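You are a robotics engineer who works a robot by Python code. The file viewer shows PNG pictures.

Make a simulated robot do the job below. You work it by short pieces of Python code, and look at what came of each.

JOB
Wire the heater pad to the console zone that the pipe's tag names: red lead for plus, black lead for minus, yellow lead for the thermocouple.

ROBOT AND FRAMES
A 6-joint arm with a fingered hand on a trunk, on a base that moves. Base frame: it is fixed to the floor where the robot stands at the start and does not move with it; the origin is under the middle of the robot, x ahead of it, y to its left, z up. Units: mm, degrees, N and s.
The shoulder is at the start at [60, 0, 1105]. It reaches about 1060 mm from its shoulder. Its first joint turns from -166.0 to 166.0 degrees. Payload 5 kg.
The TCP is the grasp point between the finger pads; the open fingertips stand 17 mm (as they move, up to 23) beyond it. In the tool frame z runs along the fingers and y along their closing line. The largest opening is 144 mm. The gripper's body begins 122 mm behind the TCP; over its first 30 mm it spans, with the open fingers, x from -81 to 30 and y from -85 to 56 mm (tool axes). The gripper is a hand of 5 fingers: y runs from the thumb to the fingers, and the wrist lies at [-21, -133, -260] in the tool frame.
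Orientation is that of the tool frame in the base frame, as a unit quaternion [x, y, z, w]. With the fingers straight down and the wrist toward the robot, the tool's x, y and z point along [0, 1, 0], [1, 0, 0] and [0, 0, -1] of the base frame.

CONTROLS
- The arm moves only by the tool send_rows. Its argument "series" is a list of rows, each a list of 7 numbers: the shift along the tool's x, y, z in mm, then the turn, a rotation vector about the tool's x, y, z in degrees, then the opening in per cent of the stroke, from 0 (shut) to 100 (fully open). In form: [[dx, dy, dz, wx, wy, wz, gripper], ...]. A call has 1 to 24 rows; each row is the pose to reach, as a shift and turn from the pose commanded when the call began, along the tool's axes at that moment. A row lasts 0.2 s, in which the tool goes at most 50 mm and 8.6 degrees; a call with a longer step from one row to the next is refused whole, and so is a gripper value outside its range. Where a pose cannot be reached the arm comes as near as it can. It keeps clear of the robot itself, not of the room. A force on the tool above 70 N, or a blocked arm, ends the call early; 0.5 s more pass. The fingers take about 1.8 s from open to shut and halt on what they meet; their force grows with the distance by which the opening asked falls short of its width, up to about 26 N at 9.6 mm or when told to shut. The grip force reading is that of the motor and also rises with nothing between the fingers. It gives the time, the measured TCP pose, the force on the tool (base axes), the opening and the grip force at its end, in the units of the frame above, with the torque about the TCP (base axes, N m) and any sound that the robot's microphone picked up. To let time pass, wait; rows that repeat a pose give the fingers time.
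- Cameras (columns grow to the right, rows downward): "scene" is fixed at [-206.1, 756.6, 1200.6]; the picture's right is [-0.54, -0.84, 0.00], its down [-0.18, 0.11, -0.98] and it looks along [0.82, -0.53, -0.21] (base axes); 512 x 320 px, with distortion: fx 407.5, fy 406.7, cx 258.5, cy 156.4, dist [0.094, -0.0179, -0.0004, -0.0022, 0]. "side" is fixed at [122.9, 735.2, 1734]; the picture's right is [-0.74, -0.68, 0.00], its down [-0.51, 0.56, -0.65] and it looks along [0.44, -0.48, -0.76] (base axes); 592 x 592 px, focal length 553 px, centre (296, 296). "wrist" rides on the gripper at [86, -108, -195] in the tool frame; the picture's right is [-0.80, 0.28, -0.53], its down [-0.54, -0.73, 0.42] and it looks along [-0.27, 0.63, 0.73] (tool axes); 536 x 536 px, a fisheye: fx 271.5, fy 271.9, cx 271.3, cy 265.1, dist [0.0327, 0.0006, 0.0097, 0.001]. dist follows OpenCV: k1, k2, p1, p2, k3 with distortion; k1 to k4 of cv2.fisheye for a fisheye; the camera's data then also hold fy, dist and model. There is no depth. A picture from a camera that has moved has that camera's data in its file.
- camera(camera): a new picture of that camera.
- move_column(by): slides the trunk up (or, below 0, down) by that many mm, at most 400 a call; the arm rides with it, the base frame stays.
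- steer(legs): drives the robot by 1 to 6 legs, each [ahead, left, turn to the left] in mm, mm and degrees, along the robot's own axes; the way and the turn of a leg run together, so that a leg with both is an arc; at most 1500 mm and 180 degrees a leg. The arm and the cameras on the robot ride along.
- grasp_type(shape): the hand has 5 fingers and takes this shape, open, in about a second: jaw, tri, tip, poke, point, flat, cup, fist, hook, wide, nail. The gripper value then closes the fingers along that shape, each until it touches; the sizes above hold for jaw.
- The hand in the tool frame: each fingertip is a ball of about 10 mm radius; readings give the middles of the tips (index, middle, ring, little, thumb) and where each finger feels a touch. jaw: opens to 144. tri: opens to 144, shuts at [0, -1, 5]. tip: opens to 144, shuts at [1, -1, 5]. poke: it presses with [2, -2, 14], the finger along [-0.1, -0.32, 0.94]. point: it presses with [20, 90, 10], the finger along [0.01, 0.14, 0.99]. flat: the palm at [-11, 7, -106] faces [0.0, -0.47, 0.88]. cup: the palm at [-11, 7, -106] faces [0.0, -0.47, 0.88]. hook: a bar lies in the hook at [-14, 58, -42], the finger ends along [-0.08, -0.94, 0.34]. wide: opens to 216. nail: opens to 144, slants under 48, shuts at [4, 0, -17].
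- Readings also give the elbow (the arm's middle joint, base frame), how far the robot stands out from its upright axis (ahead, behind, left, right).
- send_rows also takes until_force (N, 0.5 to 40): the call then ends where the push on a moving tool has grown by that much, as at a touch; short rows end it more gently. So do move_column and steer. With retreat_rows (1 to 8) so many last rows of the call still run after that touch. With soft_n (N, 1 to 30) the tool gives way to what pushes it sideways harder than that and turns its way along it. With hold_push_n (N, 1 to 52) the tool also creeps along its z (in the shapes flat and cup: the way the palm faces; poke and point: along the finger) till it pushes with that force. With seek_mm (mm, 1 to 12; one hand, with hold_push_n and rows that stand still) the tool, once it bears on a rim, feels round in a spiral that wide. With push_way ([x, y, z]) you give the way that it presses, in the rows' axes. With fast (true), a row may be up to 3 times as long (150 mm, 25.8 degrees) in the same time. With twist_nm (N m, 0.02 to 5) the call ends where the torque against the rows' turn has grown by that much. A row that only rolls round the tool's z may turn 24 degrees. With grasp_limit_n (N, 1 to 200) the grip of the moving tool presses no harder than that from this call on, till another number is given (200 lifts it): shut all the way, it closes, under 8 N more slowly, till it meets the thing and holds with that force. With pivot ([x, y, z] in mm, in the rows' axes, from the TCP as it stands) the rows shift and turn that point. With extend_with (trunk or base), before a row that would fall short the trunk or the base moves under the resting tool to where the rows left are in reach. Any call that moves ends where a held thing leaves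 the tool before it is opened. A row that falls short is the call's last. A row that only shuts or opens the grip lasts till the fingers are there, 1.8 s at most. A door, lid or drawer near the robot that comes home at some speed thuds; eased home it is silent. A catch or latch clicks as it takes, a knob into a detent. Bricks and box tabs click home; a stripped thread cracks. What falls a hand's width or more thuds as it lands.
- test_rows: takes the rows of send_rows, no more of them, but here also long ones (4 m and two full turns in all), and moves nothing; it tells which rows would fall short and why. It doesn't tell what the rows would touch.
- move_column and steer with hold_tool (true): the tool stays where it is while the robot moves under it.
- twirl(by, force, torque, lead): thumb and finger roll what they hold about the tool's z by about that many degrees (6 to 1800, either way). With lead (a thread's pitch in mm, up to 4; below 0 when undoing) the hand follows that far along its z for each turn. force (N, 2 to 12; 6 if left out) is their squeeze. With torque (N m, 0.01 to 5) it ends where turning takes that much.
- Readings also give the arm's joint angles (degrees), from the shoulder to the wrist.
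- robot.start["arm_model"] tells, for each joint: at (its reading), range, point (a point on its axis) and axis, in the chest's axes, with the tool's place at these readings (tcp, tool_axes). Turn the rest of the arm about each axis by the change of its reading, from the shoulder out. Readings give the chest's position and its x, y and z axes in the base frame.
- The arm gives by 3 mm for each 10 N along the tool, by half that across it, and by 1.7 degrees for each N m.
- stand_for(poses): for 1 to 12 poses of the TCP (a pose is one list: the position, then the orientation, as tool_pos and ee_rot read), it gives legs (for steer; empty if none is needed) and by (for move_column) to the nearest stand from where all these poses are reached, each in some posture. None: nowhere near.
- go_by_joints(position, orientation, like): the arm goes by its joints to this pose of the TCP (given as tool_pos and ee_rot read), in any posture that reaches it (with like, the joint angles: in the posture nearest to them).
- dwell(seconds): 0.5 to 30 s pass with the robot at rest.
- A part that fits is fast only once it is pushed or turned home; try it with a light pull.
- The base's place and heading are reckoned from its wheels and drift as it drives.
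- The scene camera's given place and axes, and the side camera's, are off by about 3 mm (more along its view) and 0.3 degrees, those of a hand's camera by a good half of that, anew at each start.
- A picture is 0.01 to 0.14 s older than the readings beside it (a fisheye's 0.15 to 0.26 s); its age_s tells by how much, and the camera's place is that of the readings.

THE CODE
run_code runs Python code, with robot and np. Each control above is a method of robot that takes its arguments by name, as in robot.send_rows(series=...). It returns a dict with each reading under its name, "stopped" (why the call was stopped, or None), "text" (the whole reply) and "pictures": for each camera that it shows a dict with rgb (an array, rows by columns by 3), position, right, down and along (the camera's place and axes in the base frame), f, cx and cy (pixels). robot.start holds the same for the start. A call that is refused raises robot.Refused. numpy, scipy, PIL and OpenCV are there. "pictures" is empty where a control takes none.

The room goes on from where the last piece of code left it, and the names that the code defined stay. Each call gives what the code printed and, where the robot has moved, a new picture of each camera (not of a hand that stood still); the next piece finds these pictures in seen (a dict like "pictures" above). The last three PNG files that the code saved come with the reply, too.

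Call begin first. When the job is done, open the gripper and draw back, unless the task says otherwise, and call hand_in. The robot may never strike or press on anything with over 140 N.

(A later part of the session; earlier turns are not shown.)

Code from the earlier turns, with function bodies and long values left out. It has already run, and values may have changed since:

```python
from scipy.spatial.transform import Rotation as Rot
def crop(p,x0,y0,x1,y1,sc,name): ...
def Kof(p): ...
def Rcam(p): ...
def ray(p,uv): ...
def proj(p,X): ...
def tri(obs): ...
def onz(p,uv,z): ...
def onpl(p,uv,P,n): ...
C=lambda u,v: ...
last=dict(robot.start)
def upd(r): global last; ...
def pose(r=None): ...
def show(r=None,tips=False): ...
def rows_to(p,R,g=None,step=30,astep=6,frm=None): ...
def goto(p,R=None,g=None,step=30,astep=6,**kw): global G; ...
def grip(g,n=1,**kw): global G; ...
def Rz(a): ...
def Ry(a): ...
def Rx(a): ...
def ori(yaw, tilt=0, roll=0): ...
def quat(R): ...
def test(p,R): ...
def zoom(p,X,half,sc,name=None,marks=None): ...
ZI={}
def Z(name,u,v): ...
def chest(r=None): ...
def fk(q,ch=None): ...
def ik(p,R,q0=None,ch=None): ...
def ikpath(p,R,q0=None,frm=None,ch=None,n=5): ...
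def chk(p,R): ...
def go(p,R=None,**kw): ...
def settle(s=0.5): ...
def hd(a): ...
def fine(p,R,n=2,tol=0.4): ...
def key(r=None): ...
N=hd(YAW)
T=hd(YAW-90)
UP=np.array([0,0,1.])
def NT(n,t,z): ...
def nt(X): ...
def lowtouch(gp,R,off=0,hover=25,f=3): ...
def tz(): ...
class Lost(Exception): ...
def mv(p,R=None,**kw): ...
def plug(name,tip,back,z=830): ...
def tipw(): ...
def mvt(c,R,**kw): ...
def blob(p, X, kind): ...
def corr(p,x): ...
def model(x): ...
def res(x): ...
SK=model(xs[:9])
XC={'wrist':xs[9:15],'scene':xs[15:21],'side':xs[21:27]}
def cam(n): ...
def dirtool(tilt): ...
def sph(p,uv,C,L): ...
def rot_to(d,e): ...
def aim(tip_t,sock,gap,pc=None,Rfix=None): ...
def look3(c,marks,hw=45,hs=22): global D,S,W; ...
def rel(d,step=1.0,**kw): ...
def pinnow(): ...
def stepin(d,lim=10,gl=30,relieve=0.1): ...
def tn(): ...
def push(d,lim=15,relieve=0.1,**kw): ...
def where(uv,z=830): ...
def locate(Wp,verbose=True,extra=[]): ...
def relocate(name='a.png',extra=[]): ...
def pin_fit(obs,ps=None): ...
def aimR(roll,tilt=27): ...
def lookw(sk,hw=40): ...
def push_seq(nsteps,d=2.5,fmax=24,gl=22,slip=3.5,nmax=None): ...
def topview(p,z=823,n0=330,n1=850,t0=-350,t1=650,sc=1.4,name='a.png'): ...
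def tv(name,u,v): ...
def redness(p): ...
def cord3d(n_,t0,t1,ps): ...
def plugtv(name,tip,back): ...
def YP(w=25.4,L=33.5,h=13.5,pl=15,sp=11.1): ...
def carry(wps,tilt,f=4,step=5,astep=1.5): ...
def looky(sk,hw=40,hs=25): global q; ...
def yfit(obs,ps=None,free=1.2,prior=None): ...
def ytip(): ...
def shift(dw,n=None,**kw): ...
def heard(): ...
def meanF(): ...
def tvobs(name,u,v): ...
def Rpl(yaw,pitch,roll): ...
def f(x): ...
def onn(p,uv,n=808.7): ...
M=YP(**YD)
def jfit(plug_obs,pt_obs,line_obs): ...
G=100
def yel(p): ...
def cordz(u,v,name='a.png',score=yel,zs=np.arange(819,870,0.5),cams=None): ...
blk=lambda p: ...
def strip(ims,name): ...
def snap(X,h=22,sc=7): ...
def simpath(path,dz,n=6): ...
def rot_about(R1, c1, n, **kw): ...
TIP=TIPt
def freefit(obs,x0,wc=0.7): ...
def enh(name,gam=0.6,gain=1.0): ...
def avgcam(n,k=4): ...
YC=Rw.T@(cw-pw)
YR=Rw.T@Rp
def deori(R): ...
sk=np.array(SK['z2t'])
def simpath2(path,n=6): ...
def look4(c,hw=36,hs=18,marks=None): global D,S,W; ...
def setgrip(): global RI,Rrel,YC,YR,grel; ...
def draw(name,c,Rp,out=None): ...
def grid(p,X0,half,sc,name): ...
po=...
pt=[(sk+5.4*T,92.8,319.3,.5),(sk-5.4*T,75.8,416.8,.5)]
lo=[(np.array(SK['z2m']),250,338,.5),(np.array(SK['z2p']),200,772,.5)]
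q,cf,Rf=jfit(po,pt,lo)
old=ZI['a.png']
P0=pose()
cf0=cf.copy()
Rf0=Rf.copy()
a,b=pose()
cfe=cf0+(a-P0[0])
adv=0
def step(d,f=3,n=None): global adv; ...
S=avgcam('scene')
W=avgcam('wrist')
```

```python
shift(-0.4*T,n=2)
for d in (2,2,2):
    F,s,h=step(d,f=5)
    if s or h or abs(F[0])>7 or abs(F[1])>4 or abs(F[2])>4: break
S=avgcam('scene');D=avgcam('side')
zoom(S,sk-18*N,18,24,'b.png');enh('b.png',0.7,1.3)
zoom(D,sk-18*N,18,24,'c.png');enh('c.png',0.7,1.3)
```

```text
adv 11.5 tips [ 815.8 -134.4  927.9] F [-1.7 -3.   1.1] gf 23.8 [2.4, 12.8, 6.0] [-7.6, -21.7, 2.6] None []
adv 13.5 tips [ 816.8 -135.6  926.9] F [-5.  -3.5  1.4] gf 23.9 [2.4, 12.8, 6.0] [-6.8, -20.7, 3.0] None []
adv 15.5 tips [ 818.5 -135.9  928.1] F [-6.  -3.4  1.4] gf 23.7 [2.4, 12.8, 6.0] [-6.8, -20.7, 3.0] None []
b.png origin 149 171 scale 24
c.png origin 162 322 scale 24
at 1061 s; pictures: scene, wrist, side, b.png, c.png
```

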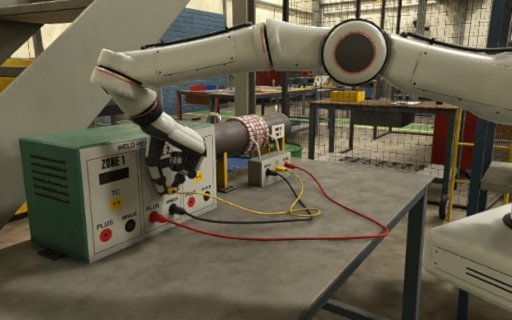

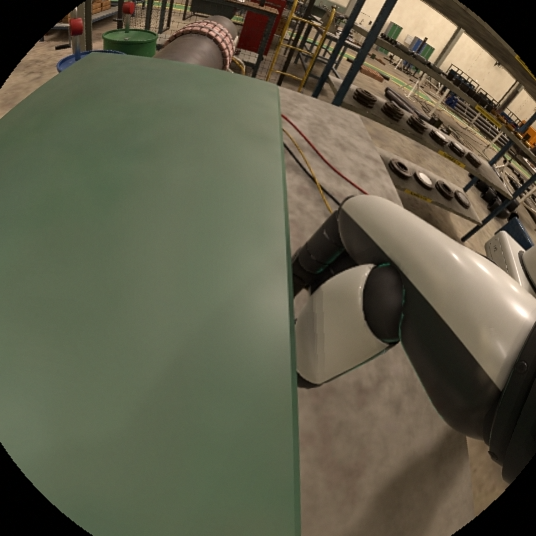

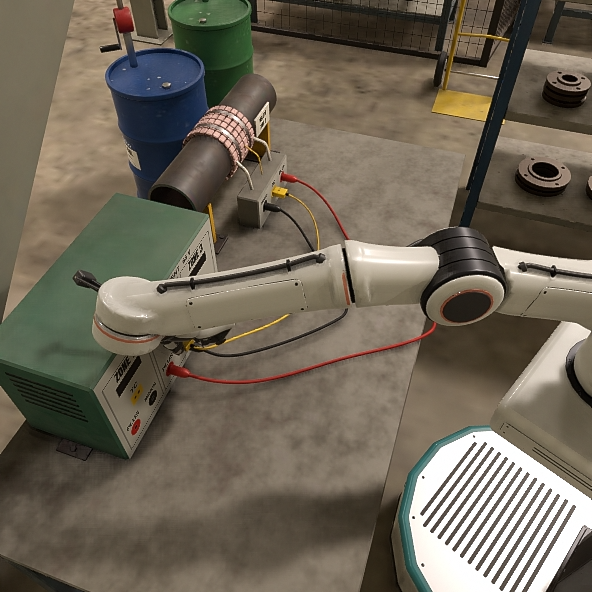

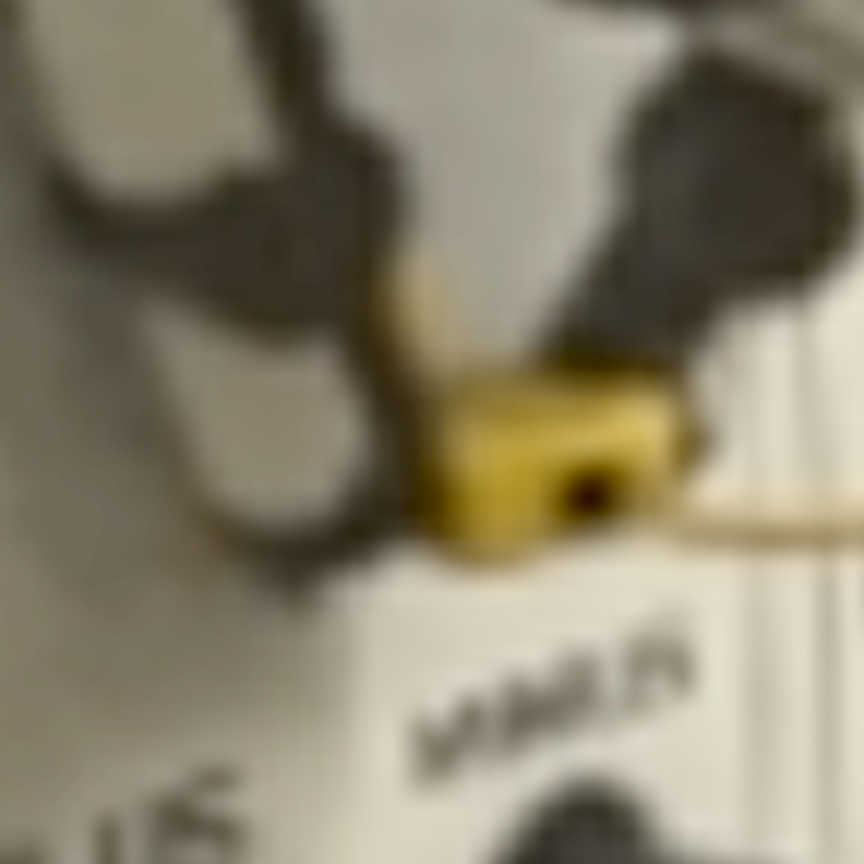

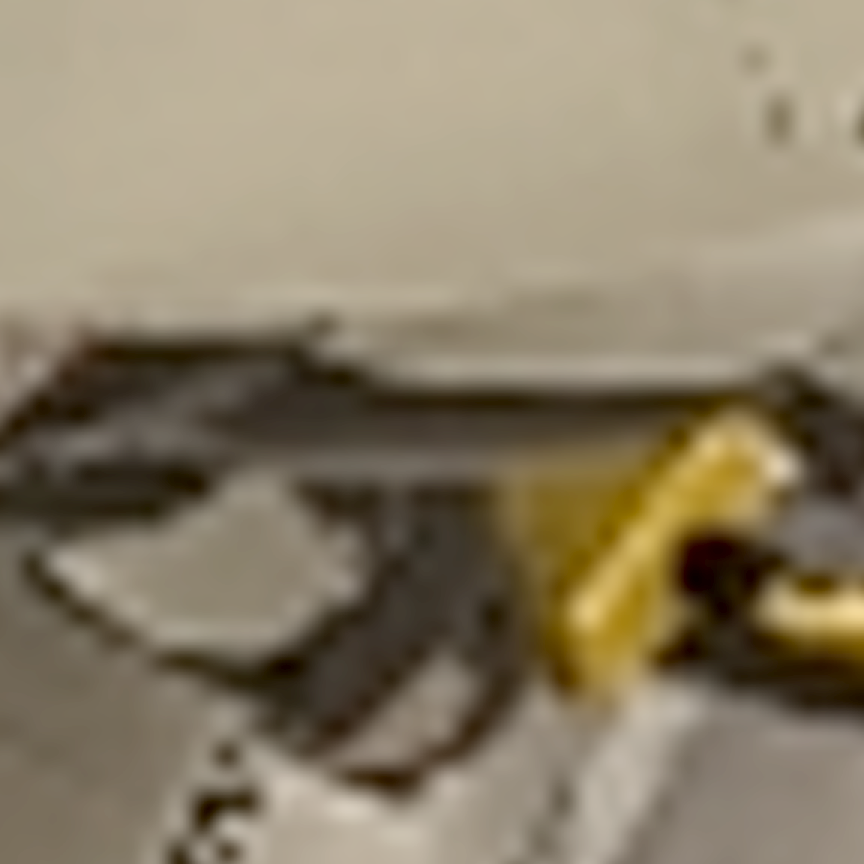

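```python
shift(-0.7*T+0.3*UP,n=2)
for d in (1.8,1.8,1.8,1.5):
    F,s,h=step(d,f=7)
    if s or h or abs(F[0])>12 or abs(F[1])>5 or abs(F[2])>5: break
S=avgcam('scene');D=avgcam('side')
zoom(S,sk-18*N,18,24,'b.png');enh('b.png',0.7,1.3);draw('b.png',sk,Rpl(23.5,0,0))
zoom(D,sk-18*N,18,24,'c.png');enh('c.png',0.7,1.3);draw('c.png',sk,Rpl(23.5,0,0))
```

```text
adv 17.3 tips [ 819.8 -135.4  928.1] F [-8.4 -4.   1. ] gf 24.5 [1.6, 13.2, 5.8] [-6.8, -20.7, 3.0] None []
adv 19.1 tips [ 820.1 -135.5  927.1] F [-11.2  -1.9   2.7] gf 24.3 [1.6, 13.2, 5.8] [-7.8, -21.4, 2.9] None []
adv 20.900000000000002 tips [ 820.  -136.5  927. ] F [-13.7  -0.1   1. ] gf 23.8 [1.8, 14.2, 5.5] [-8.4, -20.3, 2.2] None []
b.png origin 149 171 scale 24
c.png origin 162 322 scale 24
at 1068 s; pictures: scene, wrist, side, b.png, c.png
```

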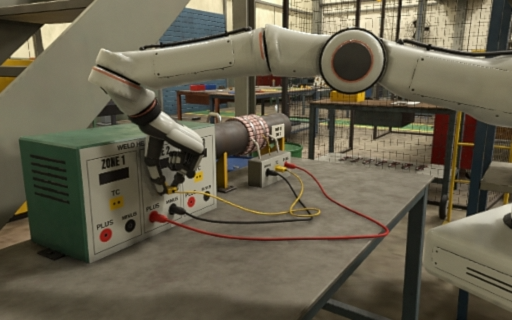

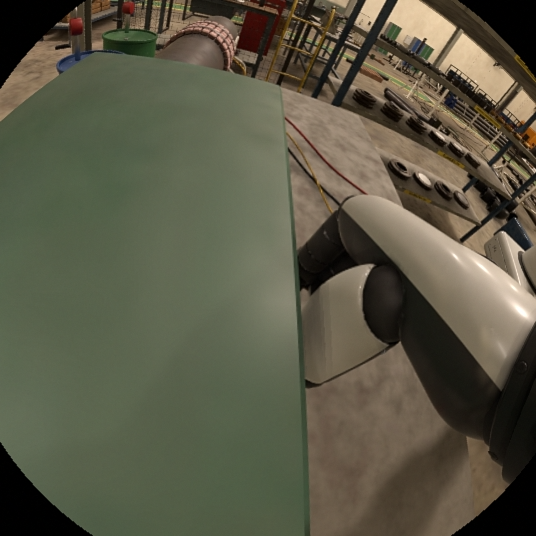

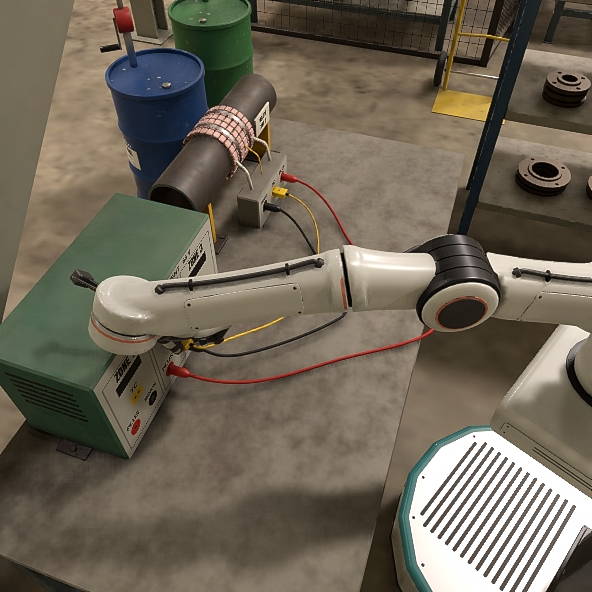

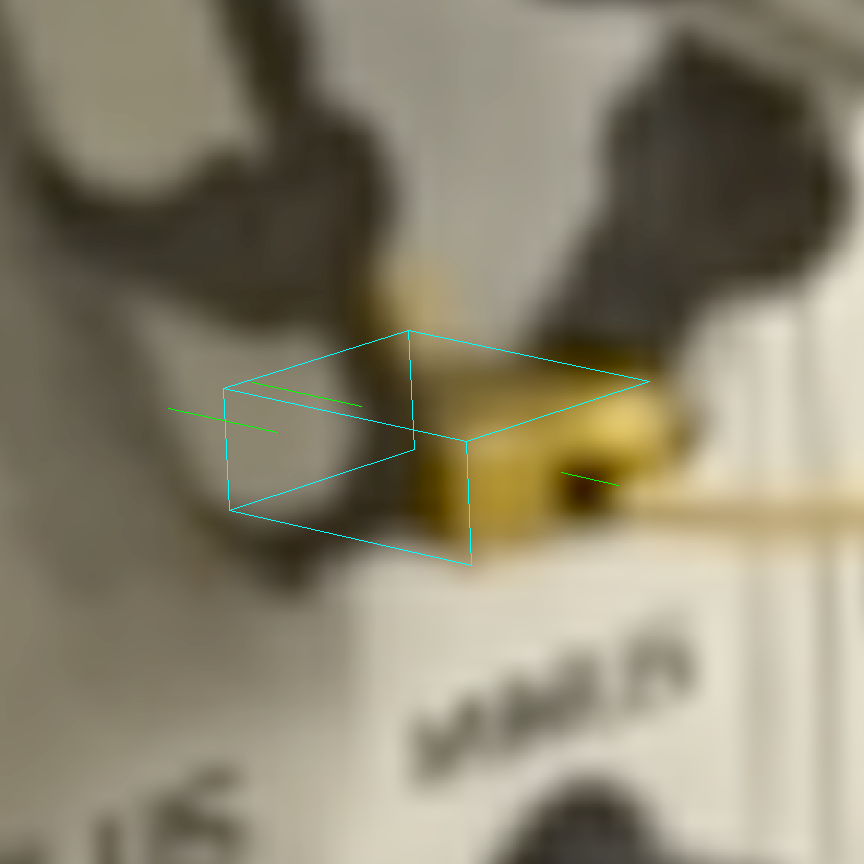

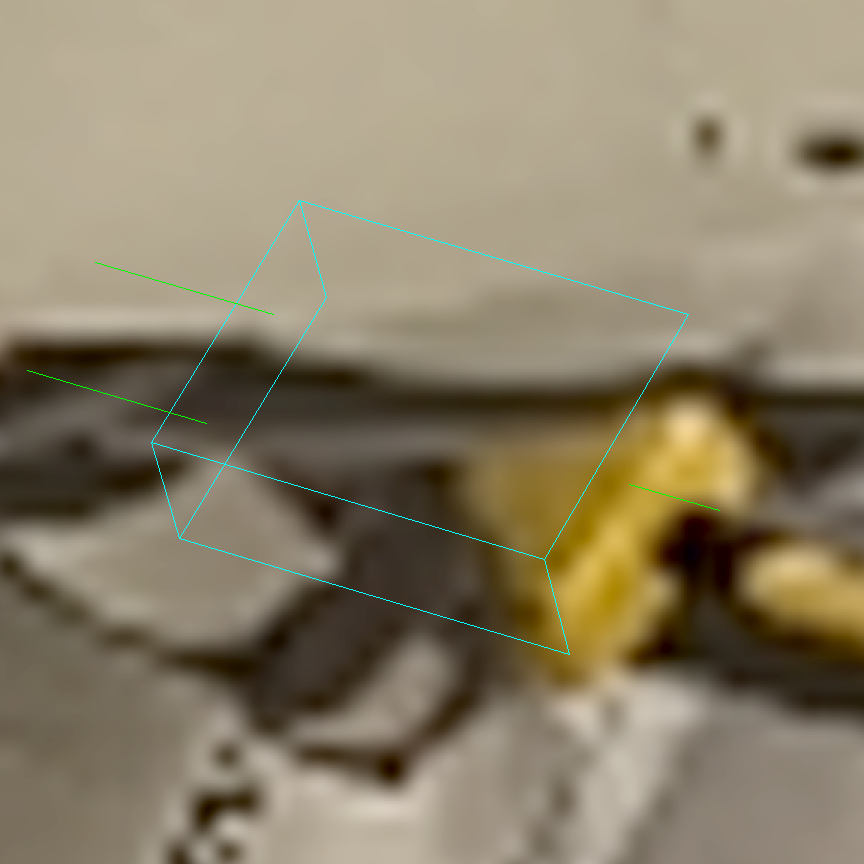

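```python
D0=corr(robot.start['pictures']['side'],XC['side'])
zoom(D0,sk-18*N,18,24,'d.png',[sk+5.4*T,sk-5.4*T]);enh('d.png',0.8,1.1)
bt=np.array(SK['bt'])
zoom(D,bt-18*N,18,24,'e.png');enh('e.png',0.7,1.3);draw('e.png',bt,Rpl(23.5,0,0))
zoom(D,sk-30*N,36,12,'f.png');enh('f.png',0.7,1.3)
print(last['text']);print(deori(pose()[1]))
```

```text
d.png origin 162 322 scale 24
e.png origin 262 174 scale 24
f.png origin 151 305 scale 12
time_s: 1067.5
tool_pos: [668.6, 437.0, 933.5]
ee_rot: [0.991, 0.04, 0.122, -0.021]
wrist_force: [-12.8, -4.9, 1.7]
mean force: [-12.61, -5.36, 0.99]
torque: [-0.09, -0.01, 0.15]
width: 10.5
grasp_force: 24.7
shape: tip
fingertips: [[1.8, 14.2, 5.5], [-12.0, -2.5, -84.0], [-35.4, -5.8, -93.8], [-53.2, -8.6, -101.3], [-8.4, -20.3, 2.2]]
touch: [[0.9, 9.2, 6.5], -, -, -, [-6.5, -14.7, 2.9]]
joint angles: [-47.0, 69.0, 0.0, 29.6, -74.7, 119.5, 97.1]
elbow: [294.5, 251.3, 1208.3]
trunk travel left (down, up): [-529.0, 61.0]
robot x, y, heading: [-1.2, 1.9, -0.0]
stands out: [710.0, 319.0, 615.0, 319.0]
chest position: [0.9, 2.1, 1118.9]
chest axes: [[1.0, 0.0, -0.0003], [0.0, 1.0, -0.0016], [0.0003, 0.0016, 1.0]]
[ 4.8 14.1  1.8]
at 1068 s; pictures: d.png, e.png, f.png
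```

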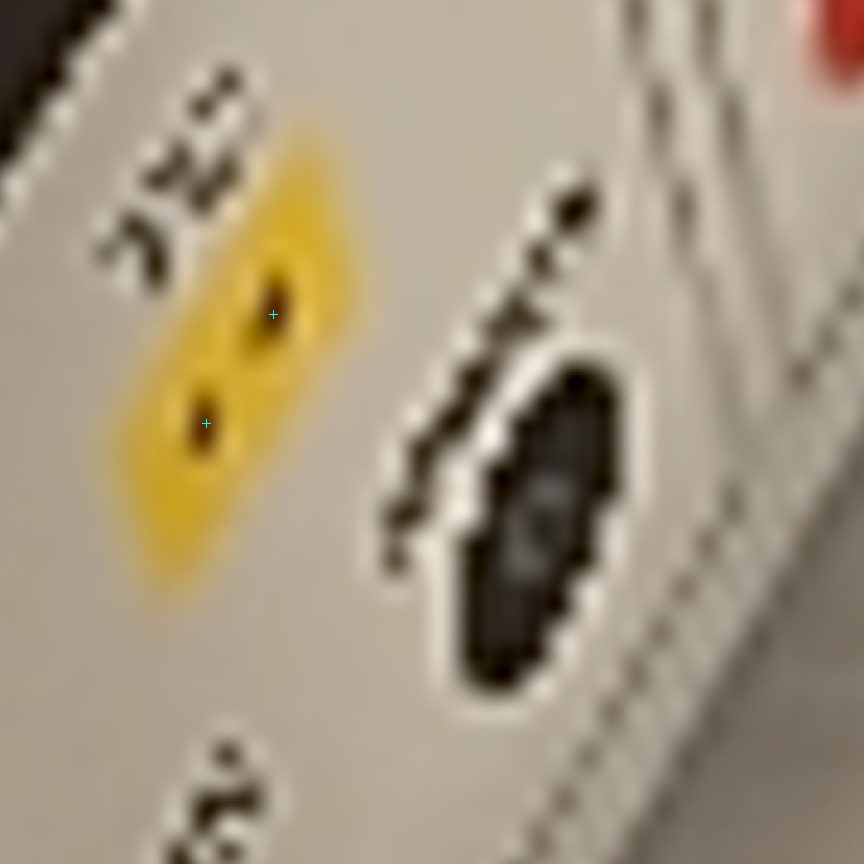

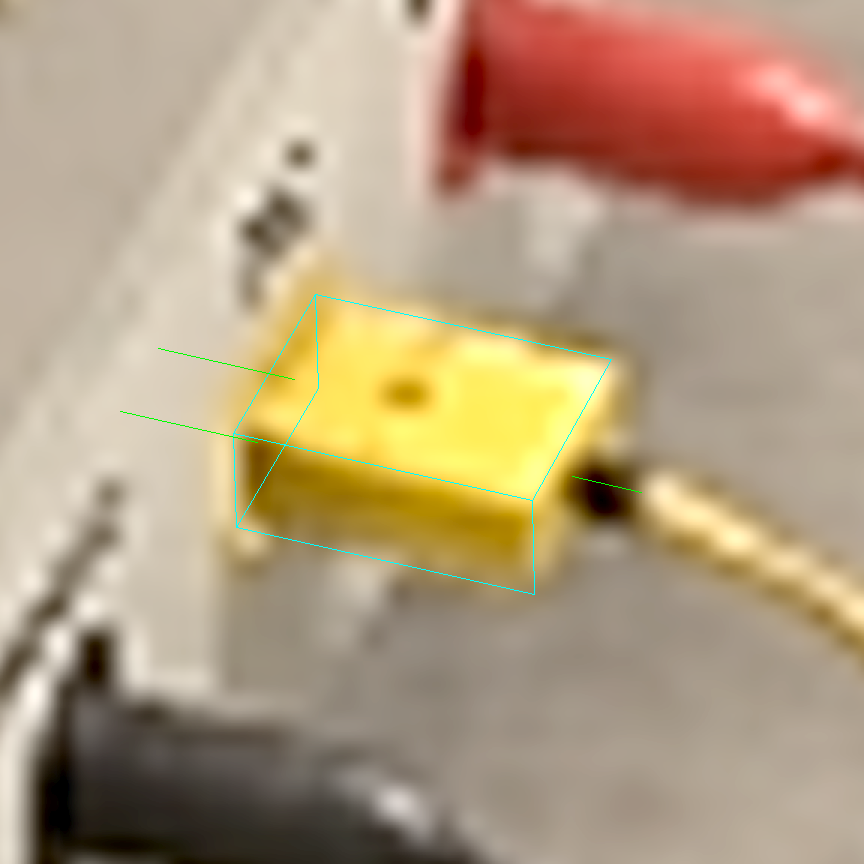

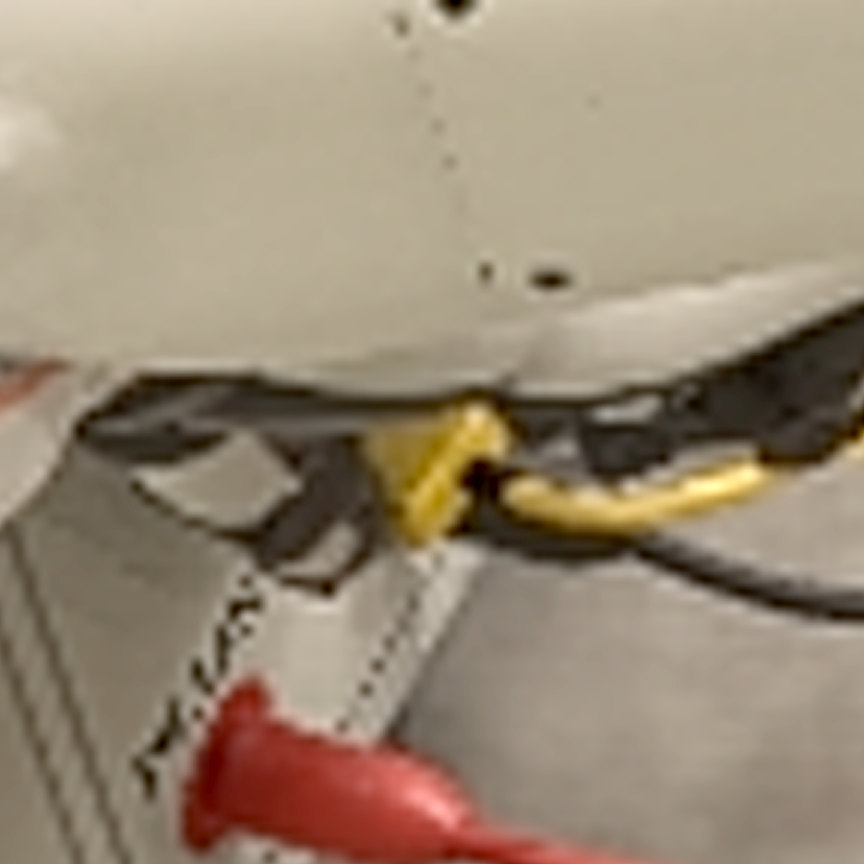

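```python
def meanFT(k=4):
    Fs=[];Ts=[];h=[]
    for i in range(k):
        r=upd(robot.send_rows(series=[[0,0,0,0,0,0,float(G)]]*1));Fs.append(r['wrist_force']);Ts.append(r['torque'])
        h+=[l for l in r['text'].split('\n') if 'heard' in l or 'sound' in l]
    print('  F',np.round(nt(np.mean(Fs,0)),1),'Tq',np.round(nt(np.mean(Ts,0)*1000)),'gf',r['grasp_force'],'pinch',nt(tipw()),r['fingertips'][0],r['fingertips'][4],h)
    return nt(np.mean(Fs,0)),nt(np.mean(Ts,0)*1000)
def swing(deg,piv,dw=np.zeros(3),n=5,**kw):
    a,b=pose();p=a+b@TIP;R=Rz(deg)
    r=rot_about(R@b,piv+R@(p-piv)+dw,n,**kw);print('swing',r['stopped'],[l for l in r['text'].split('\n') if 'heard' in l or 'sound' in l])
def tail():
    global S,D
    S=avgcam('scene');D=avgcam('side')
    zoom(S,sk-18*N,18,24,'b.png');enh('b.png',0.7,1.3);draw('b.png',sk,Rpl(23.5,0,0))
    zoom(D,sk-18*N,18,24,'c.png');enh('c.png',0.7,1.3);draw('c.png',sk,Rpl(23.5,0,0))
meanFT()
swing(4,sk+4*N,-2.0*N,n=6,until_force=8);meanFT()
tail()
```

```text
F [-13.8  -0.4   1.5] Tq [-61. -54. 178.] gf 24.1 pinch [ 789.3 -134.2  928.5] [1.8, 14.2, 5.5] [-8.4, -20.3, 2.2] []
swing None []
  F [-7.9 -3.8  0.7] Tq [-65.  -7. 152.] gf 24.0 pinch [ 791.2 -133.   929.6] [2.2, 13.5, 5.9] [-6.2, -20.9, 3.9] []
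b.png origin 149 171 scale 24
c.png origin 162 322 scale 24
at 1072 s; pictures: scene, wrist, side, b.png, c.png
```

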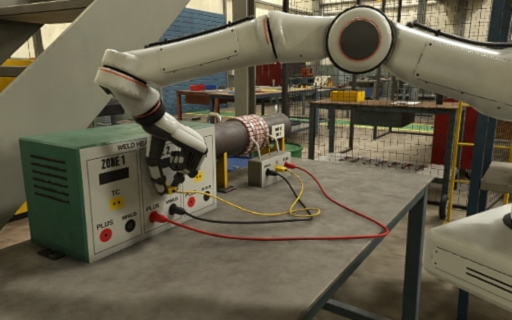

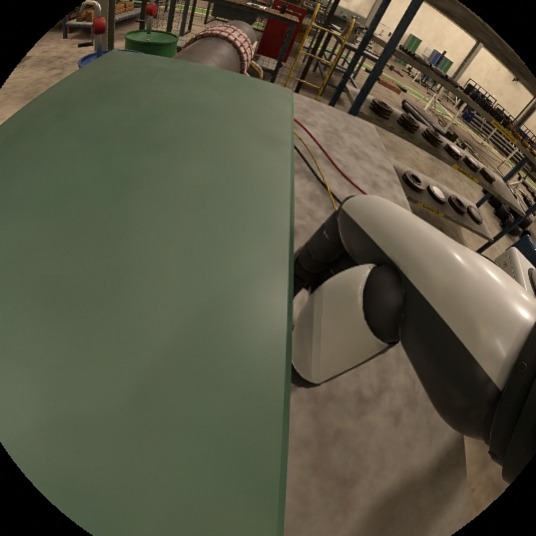

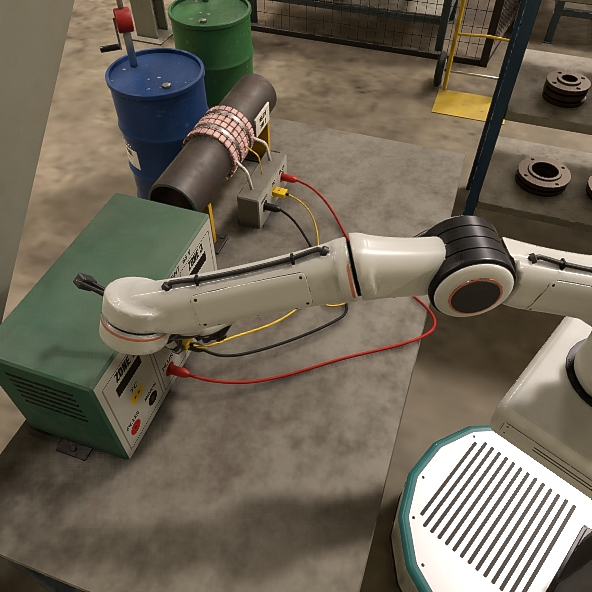

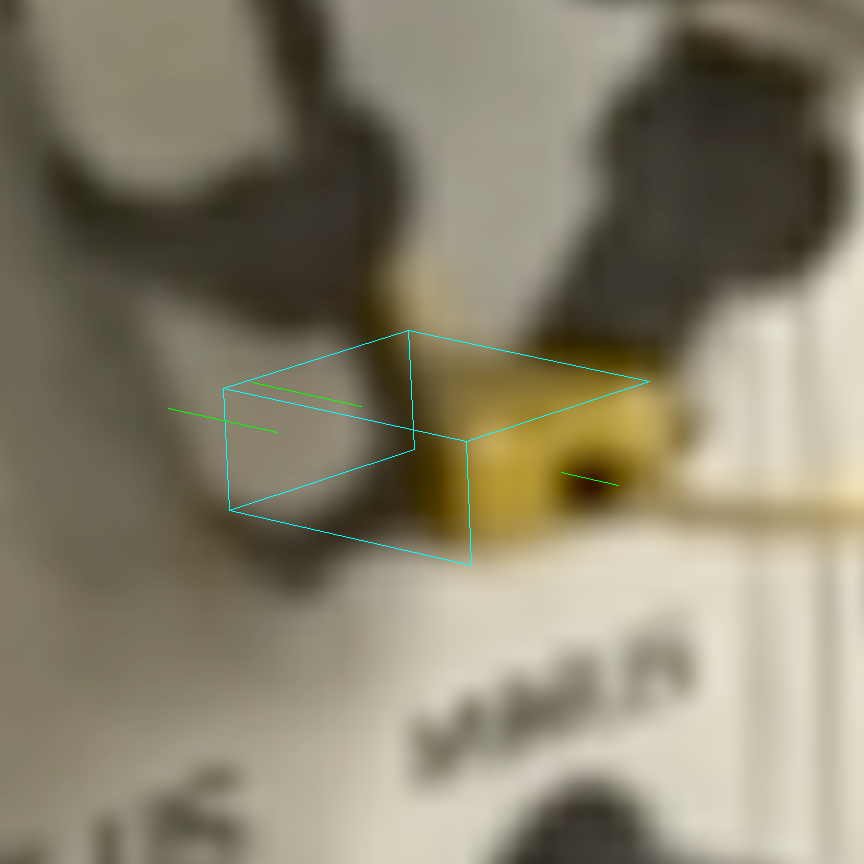

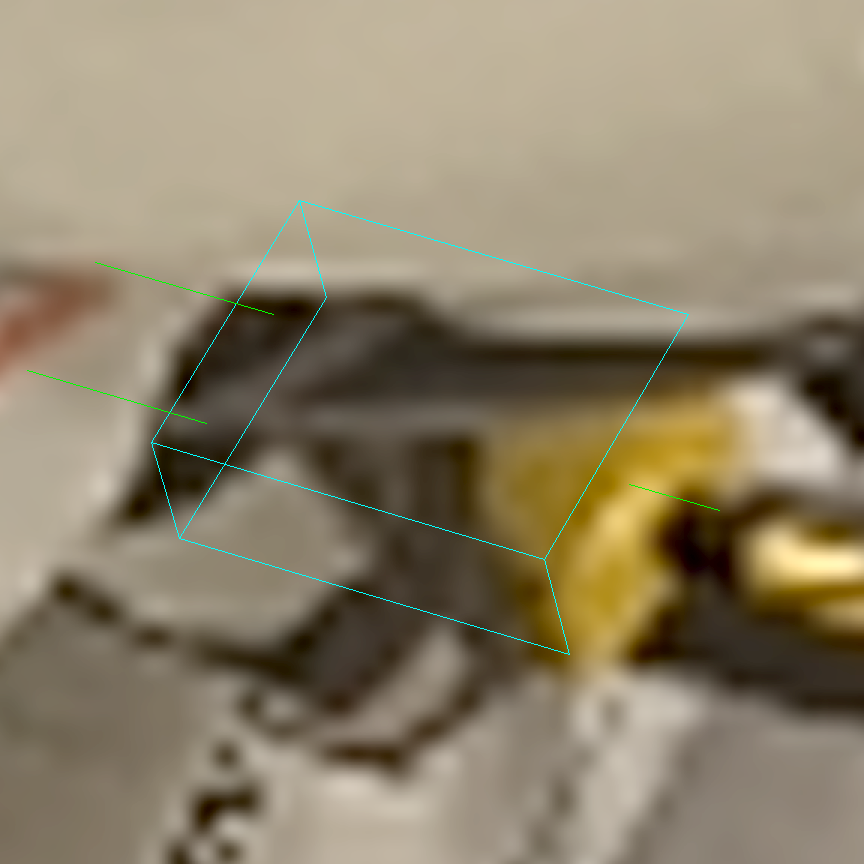

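```python
def swing2(dyaw,droll,piv,dw=np.zeros(3),n=6,dpitch=0,**kw):
    a,b=pose();p=a+b@TIP;R=Rz(dyaw)@Rot.from_rotvec(np.radians(droll)*N+np.radians(dpitch)*T).as_matrix()
    r=rot_about(R@b,piv+R@(p-piv)+dw,n,**kw);print('swing',r['stopped'],[l for l in r['text'].split('\n') if 'heard' in l or 'sound' in l])
swing2(6,-2,sk-11*N,n=8,until_force=8);meanFT()
print(deori(pose()[1]))
tail()
```

```text
swing None []
  F [-6.8 -2.2  1. ] Tq [  4.  -4. 103.] gf 24.4 pinch [ 790.7 -132.5  927.9] [0.6, 13.3, 6.1] [-5.3, -20.8, 3.9] []
[14.6 14.7  0.1]
b.png origin 149 171 scale 24
c.png origin 162 322 scale 24
at 1075 s; pictures: scene, wrist, side, b.png, c.png
```

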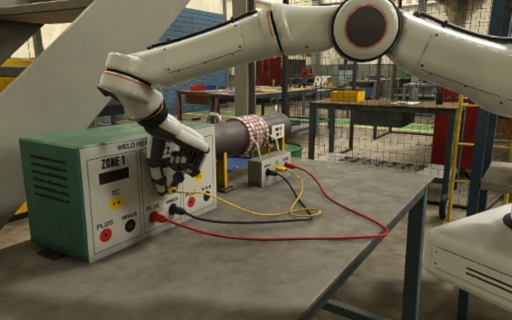

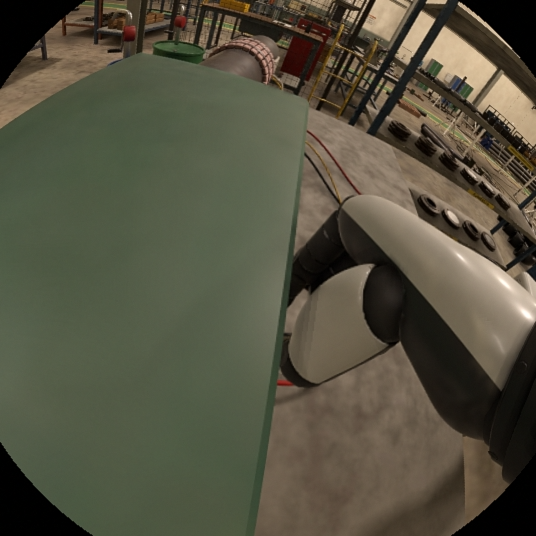

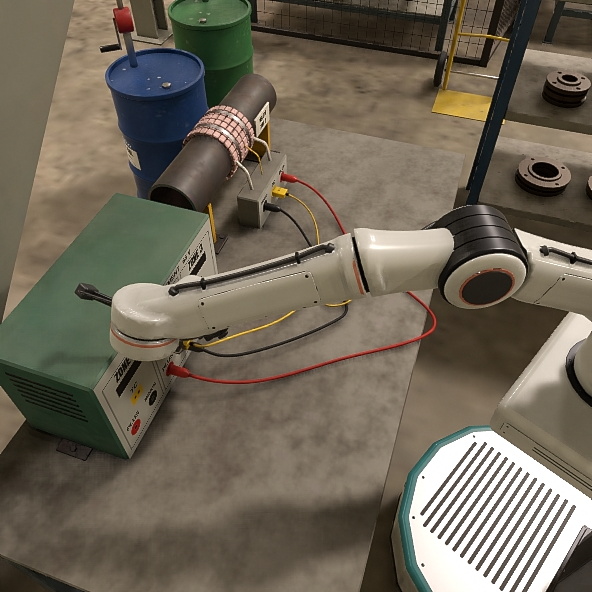

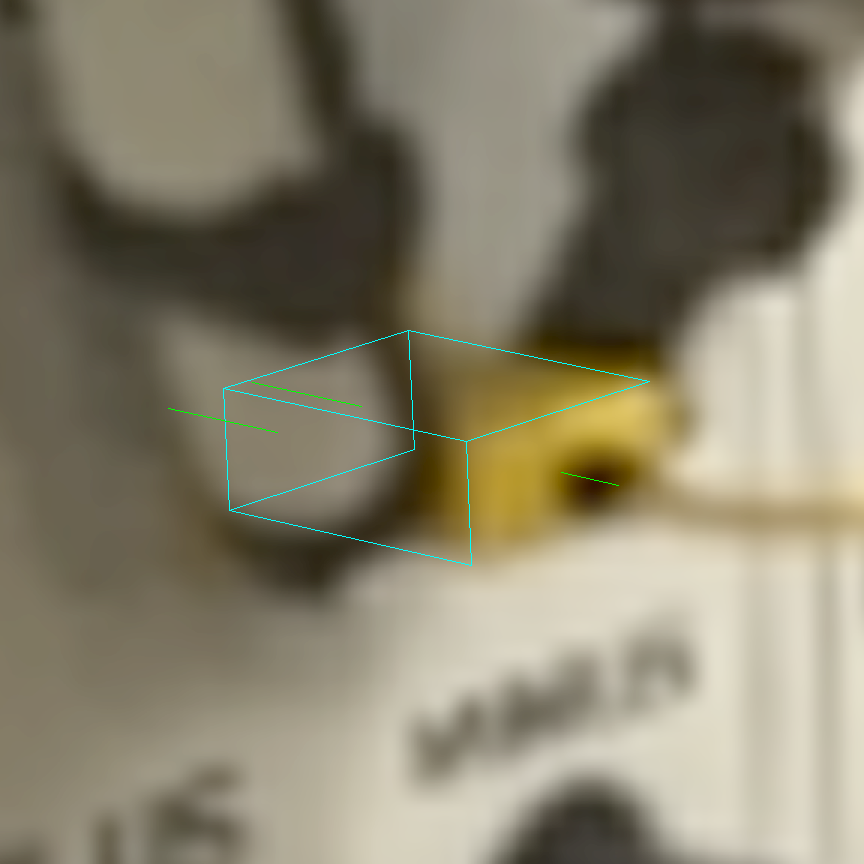

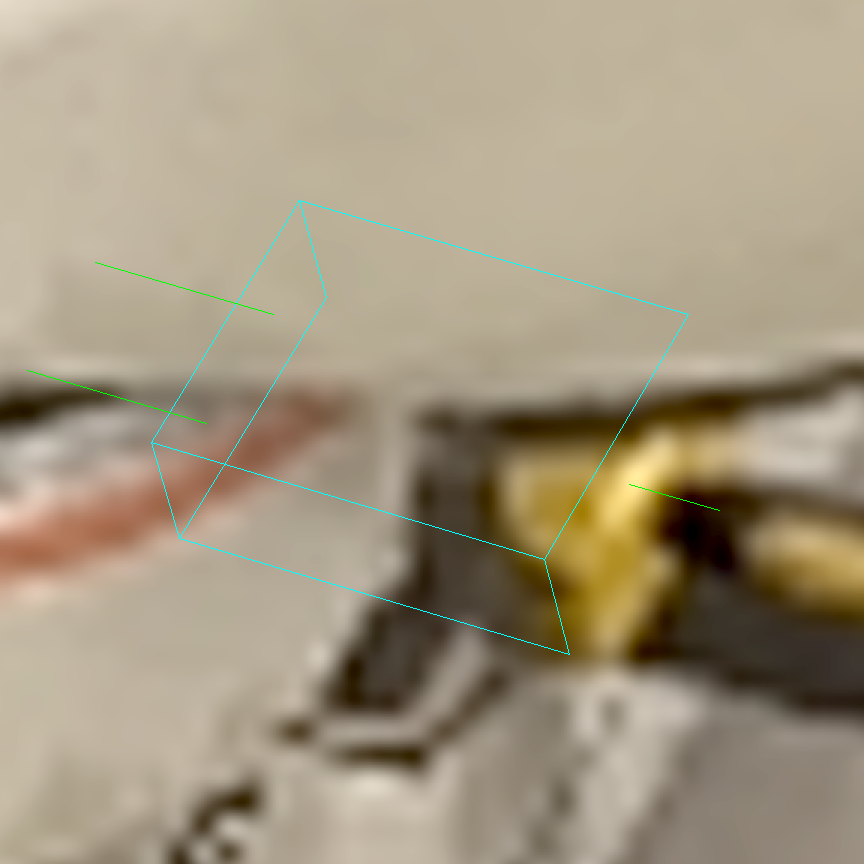

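```python
swing2(6,0,sk-10*N,n=8,until_force=8);meanFT()
print(deori(pose()[1]))
tail()
```

```text
swing None []
  F [-8.8 -0.  -1.2] Tq [  71.  -75. -260.] gf 24.2 pinch [ 790.9 -130.1  929. ] [7.2, 14.0, 6.9] [-4.6, -20.7, 3.6] []
[20.5 14.5  0.2]
b.png origin 149 171 scale 24
c.png origin 162 322 scale 24
at 1079 s; pictures: scene, wrist, side, b.png, c.png
```

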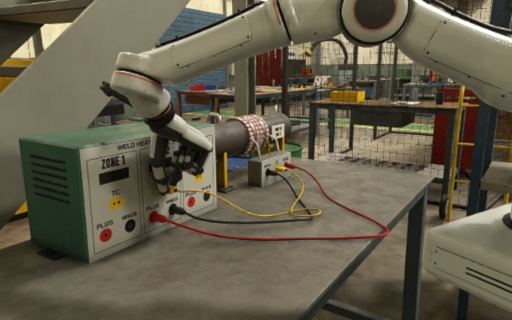

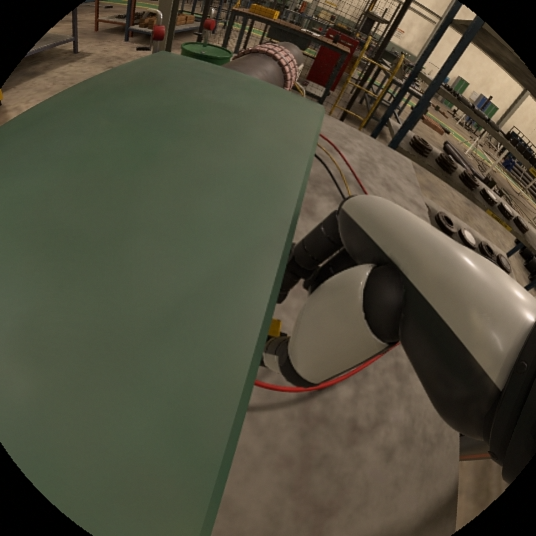

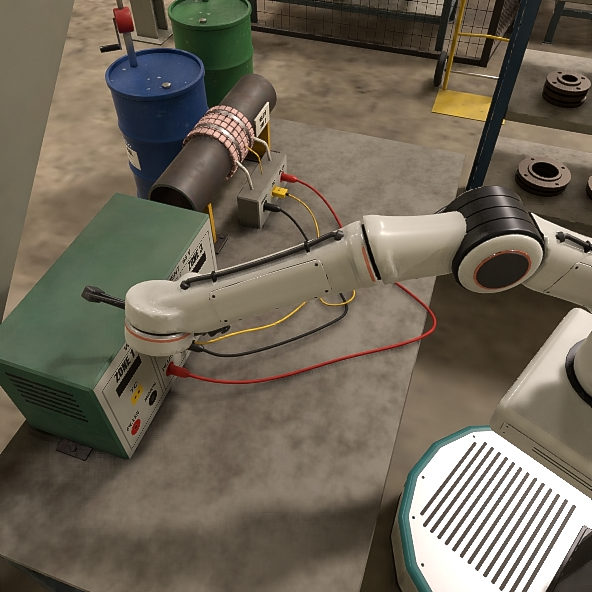

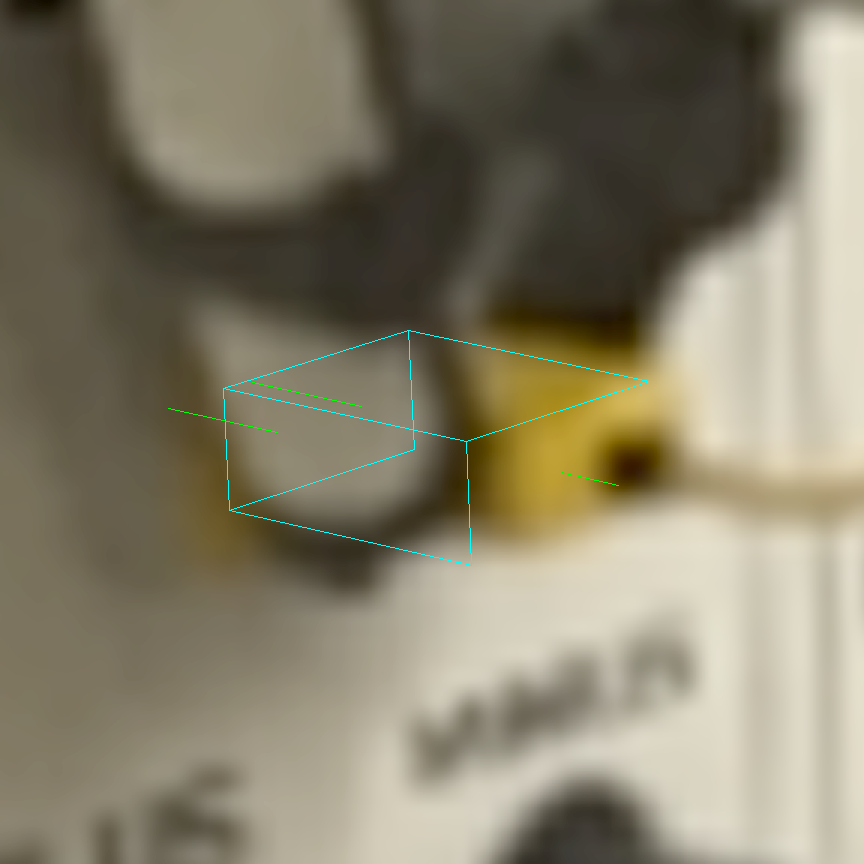

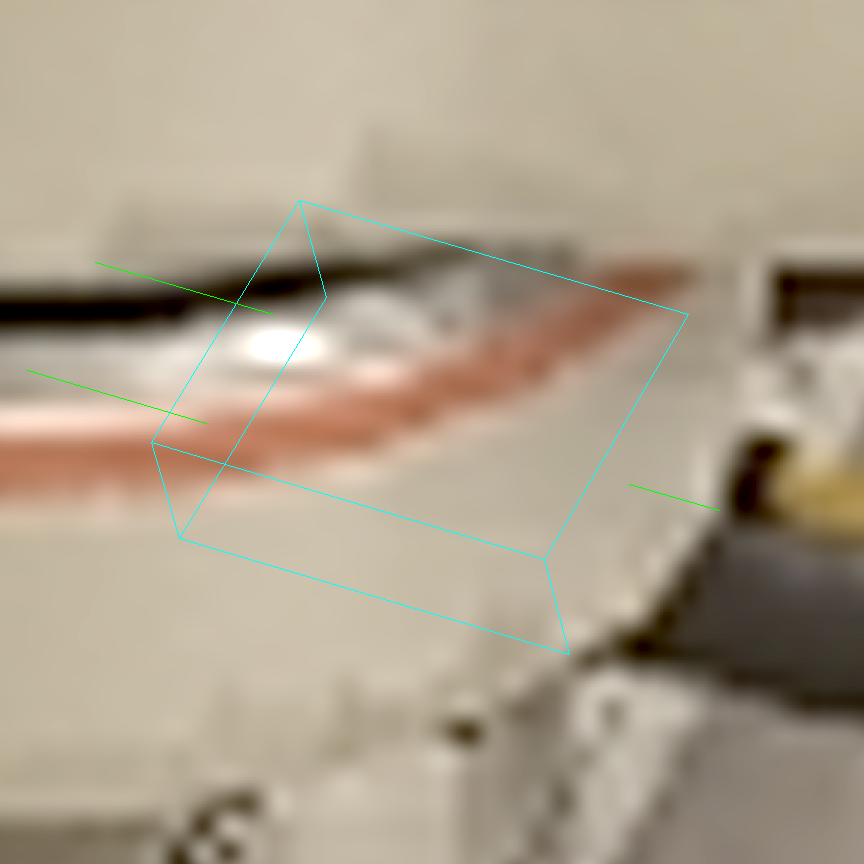

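```python
swing2(-2,0,sk-12*N,dw=-1.5*N,n=4,until_force=8);meanFT(3)
r=grip(22,3,grasp_limit_n=12);tn();print(last['touch'])
meanFT(3)
tail()
```

```text
swing None []
  F [-0.2 -3.6 -0.2] Tq [-74.  77.  30.] gf 23.2 pinch [ 791.8 -130.3  928.7] [3.1, 13.2, 6.7] [-2.7, -22.3, 4.2] []
pinch nt [ 791.8 -130.5  929.1] F [ 0.1 -0.2 -0.7] Tq [  9.   4. -10.] gf 0.1 w 35.1 [1.0, 25.4, 5.2] [-0.1, -28.0, 4.5] [] None
Traceback (most recent call last):
  File "code179", line 2, in <module>
    r=grip(22,3,grasp_limit_n=12);tn();print(last['touch'])
                                             ~~~~^^^^^^^^^
KeyError: 'touch'
at 1083 s; pictures: scene, wrist, side
```

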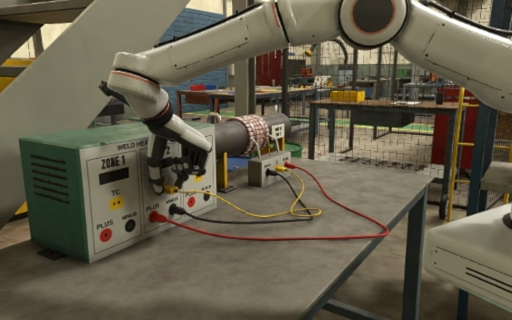

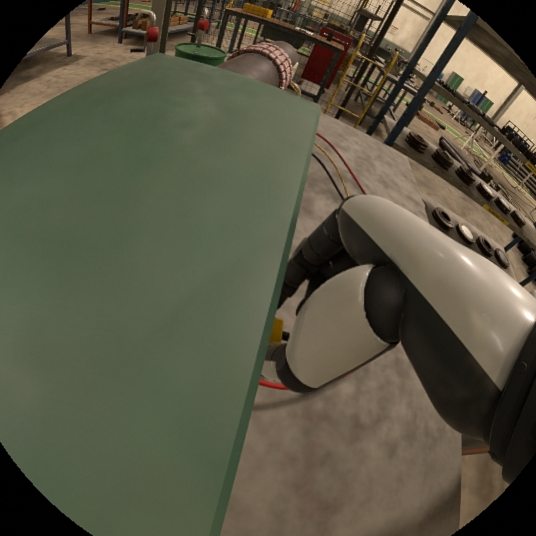

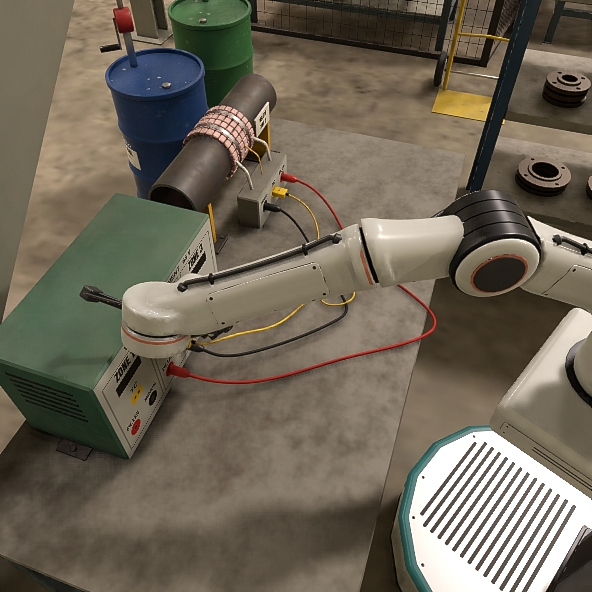

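```python
shift(20*UP-4*N,n=8,until_force=3);tn()
mvt(NT(742,-134,952),ori(23.5,15,0),step=5,astep=1.5,until_force=3);tn()
upd(robot.dwell(seconds=0.6))
W=avgcam('wrist');S=avgcam('scene');D=avgcam('side')
zoom(W,sk-18*N,43,10,'a.png',[sk+5.4*T,sk-5.4*T]);enh('a.png',0.8,1.3)
zoom(S,sk-18*N,18,24,'b.png');enh('b.png',0.7,1.3);draw('b.png',sk,Rpl(23.5,0,0))
zoom(D,sk-18*N,18,24,'c.png');enh('c.png',0.7,1.3);draw('c.png',sk,Rpl(23.5,0,0))
```

```text
pinch nt [ 786.5 -131.7  948.4] F [ 0.6 -0.8 -0.6] Tq [-18.  -8.  10.] gf 0.1 w 34.4 [1.0, 25.4, 5.2] [-0.1, -28.0, 4.5] [] None
pinch nt [ 741.9 -131.6  953.6] F [ 0.1  0.  -0.1] Tq [-21.  24.   0.] gf 0.1 w 34.4 [1.0, 25.4, 5.2] [-0.1, -28.0, 4.5] [] None
a.png origin 164 275 scale 10
b.png origin 149 171 scale 24
c.png origin 162 322 scale 24
at 1088 s; pictures: scene, wrist, side, a.png, b.png, c.png
```

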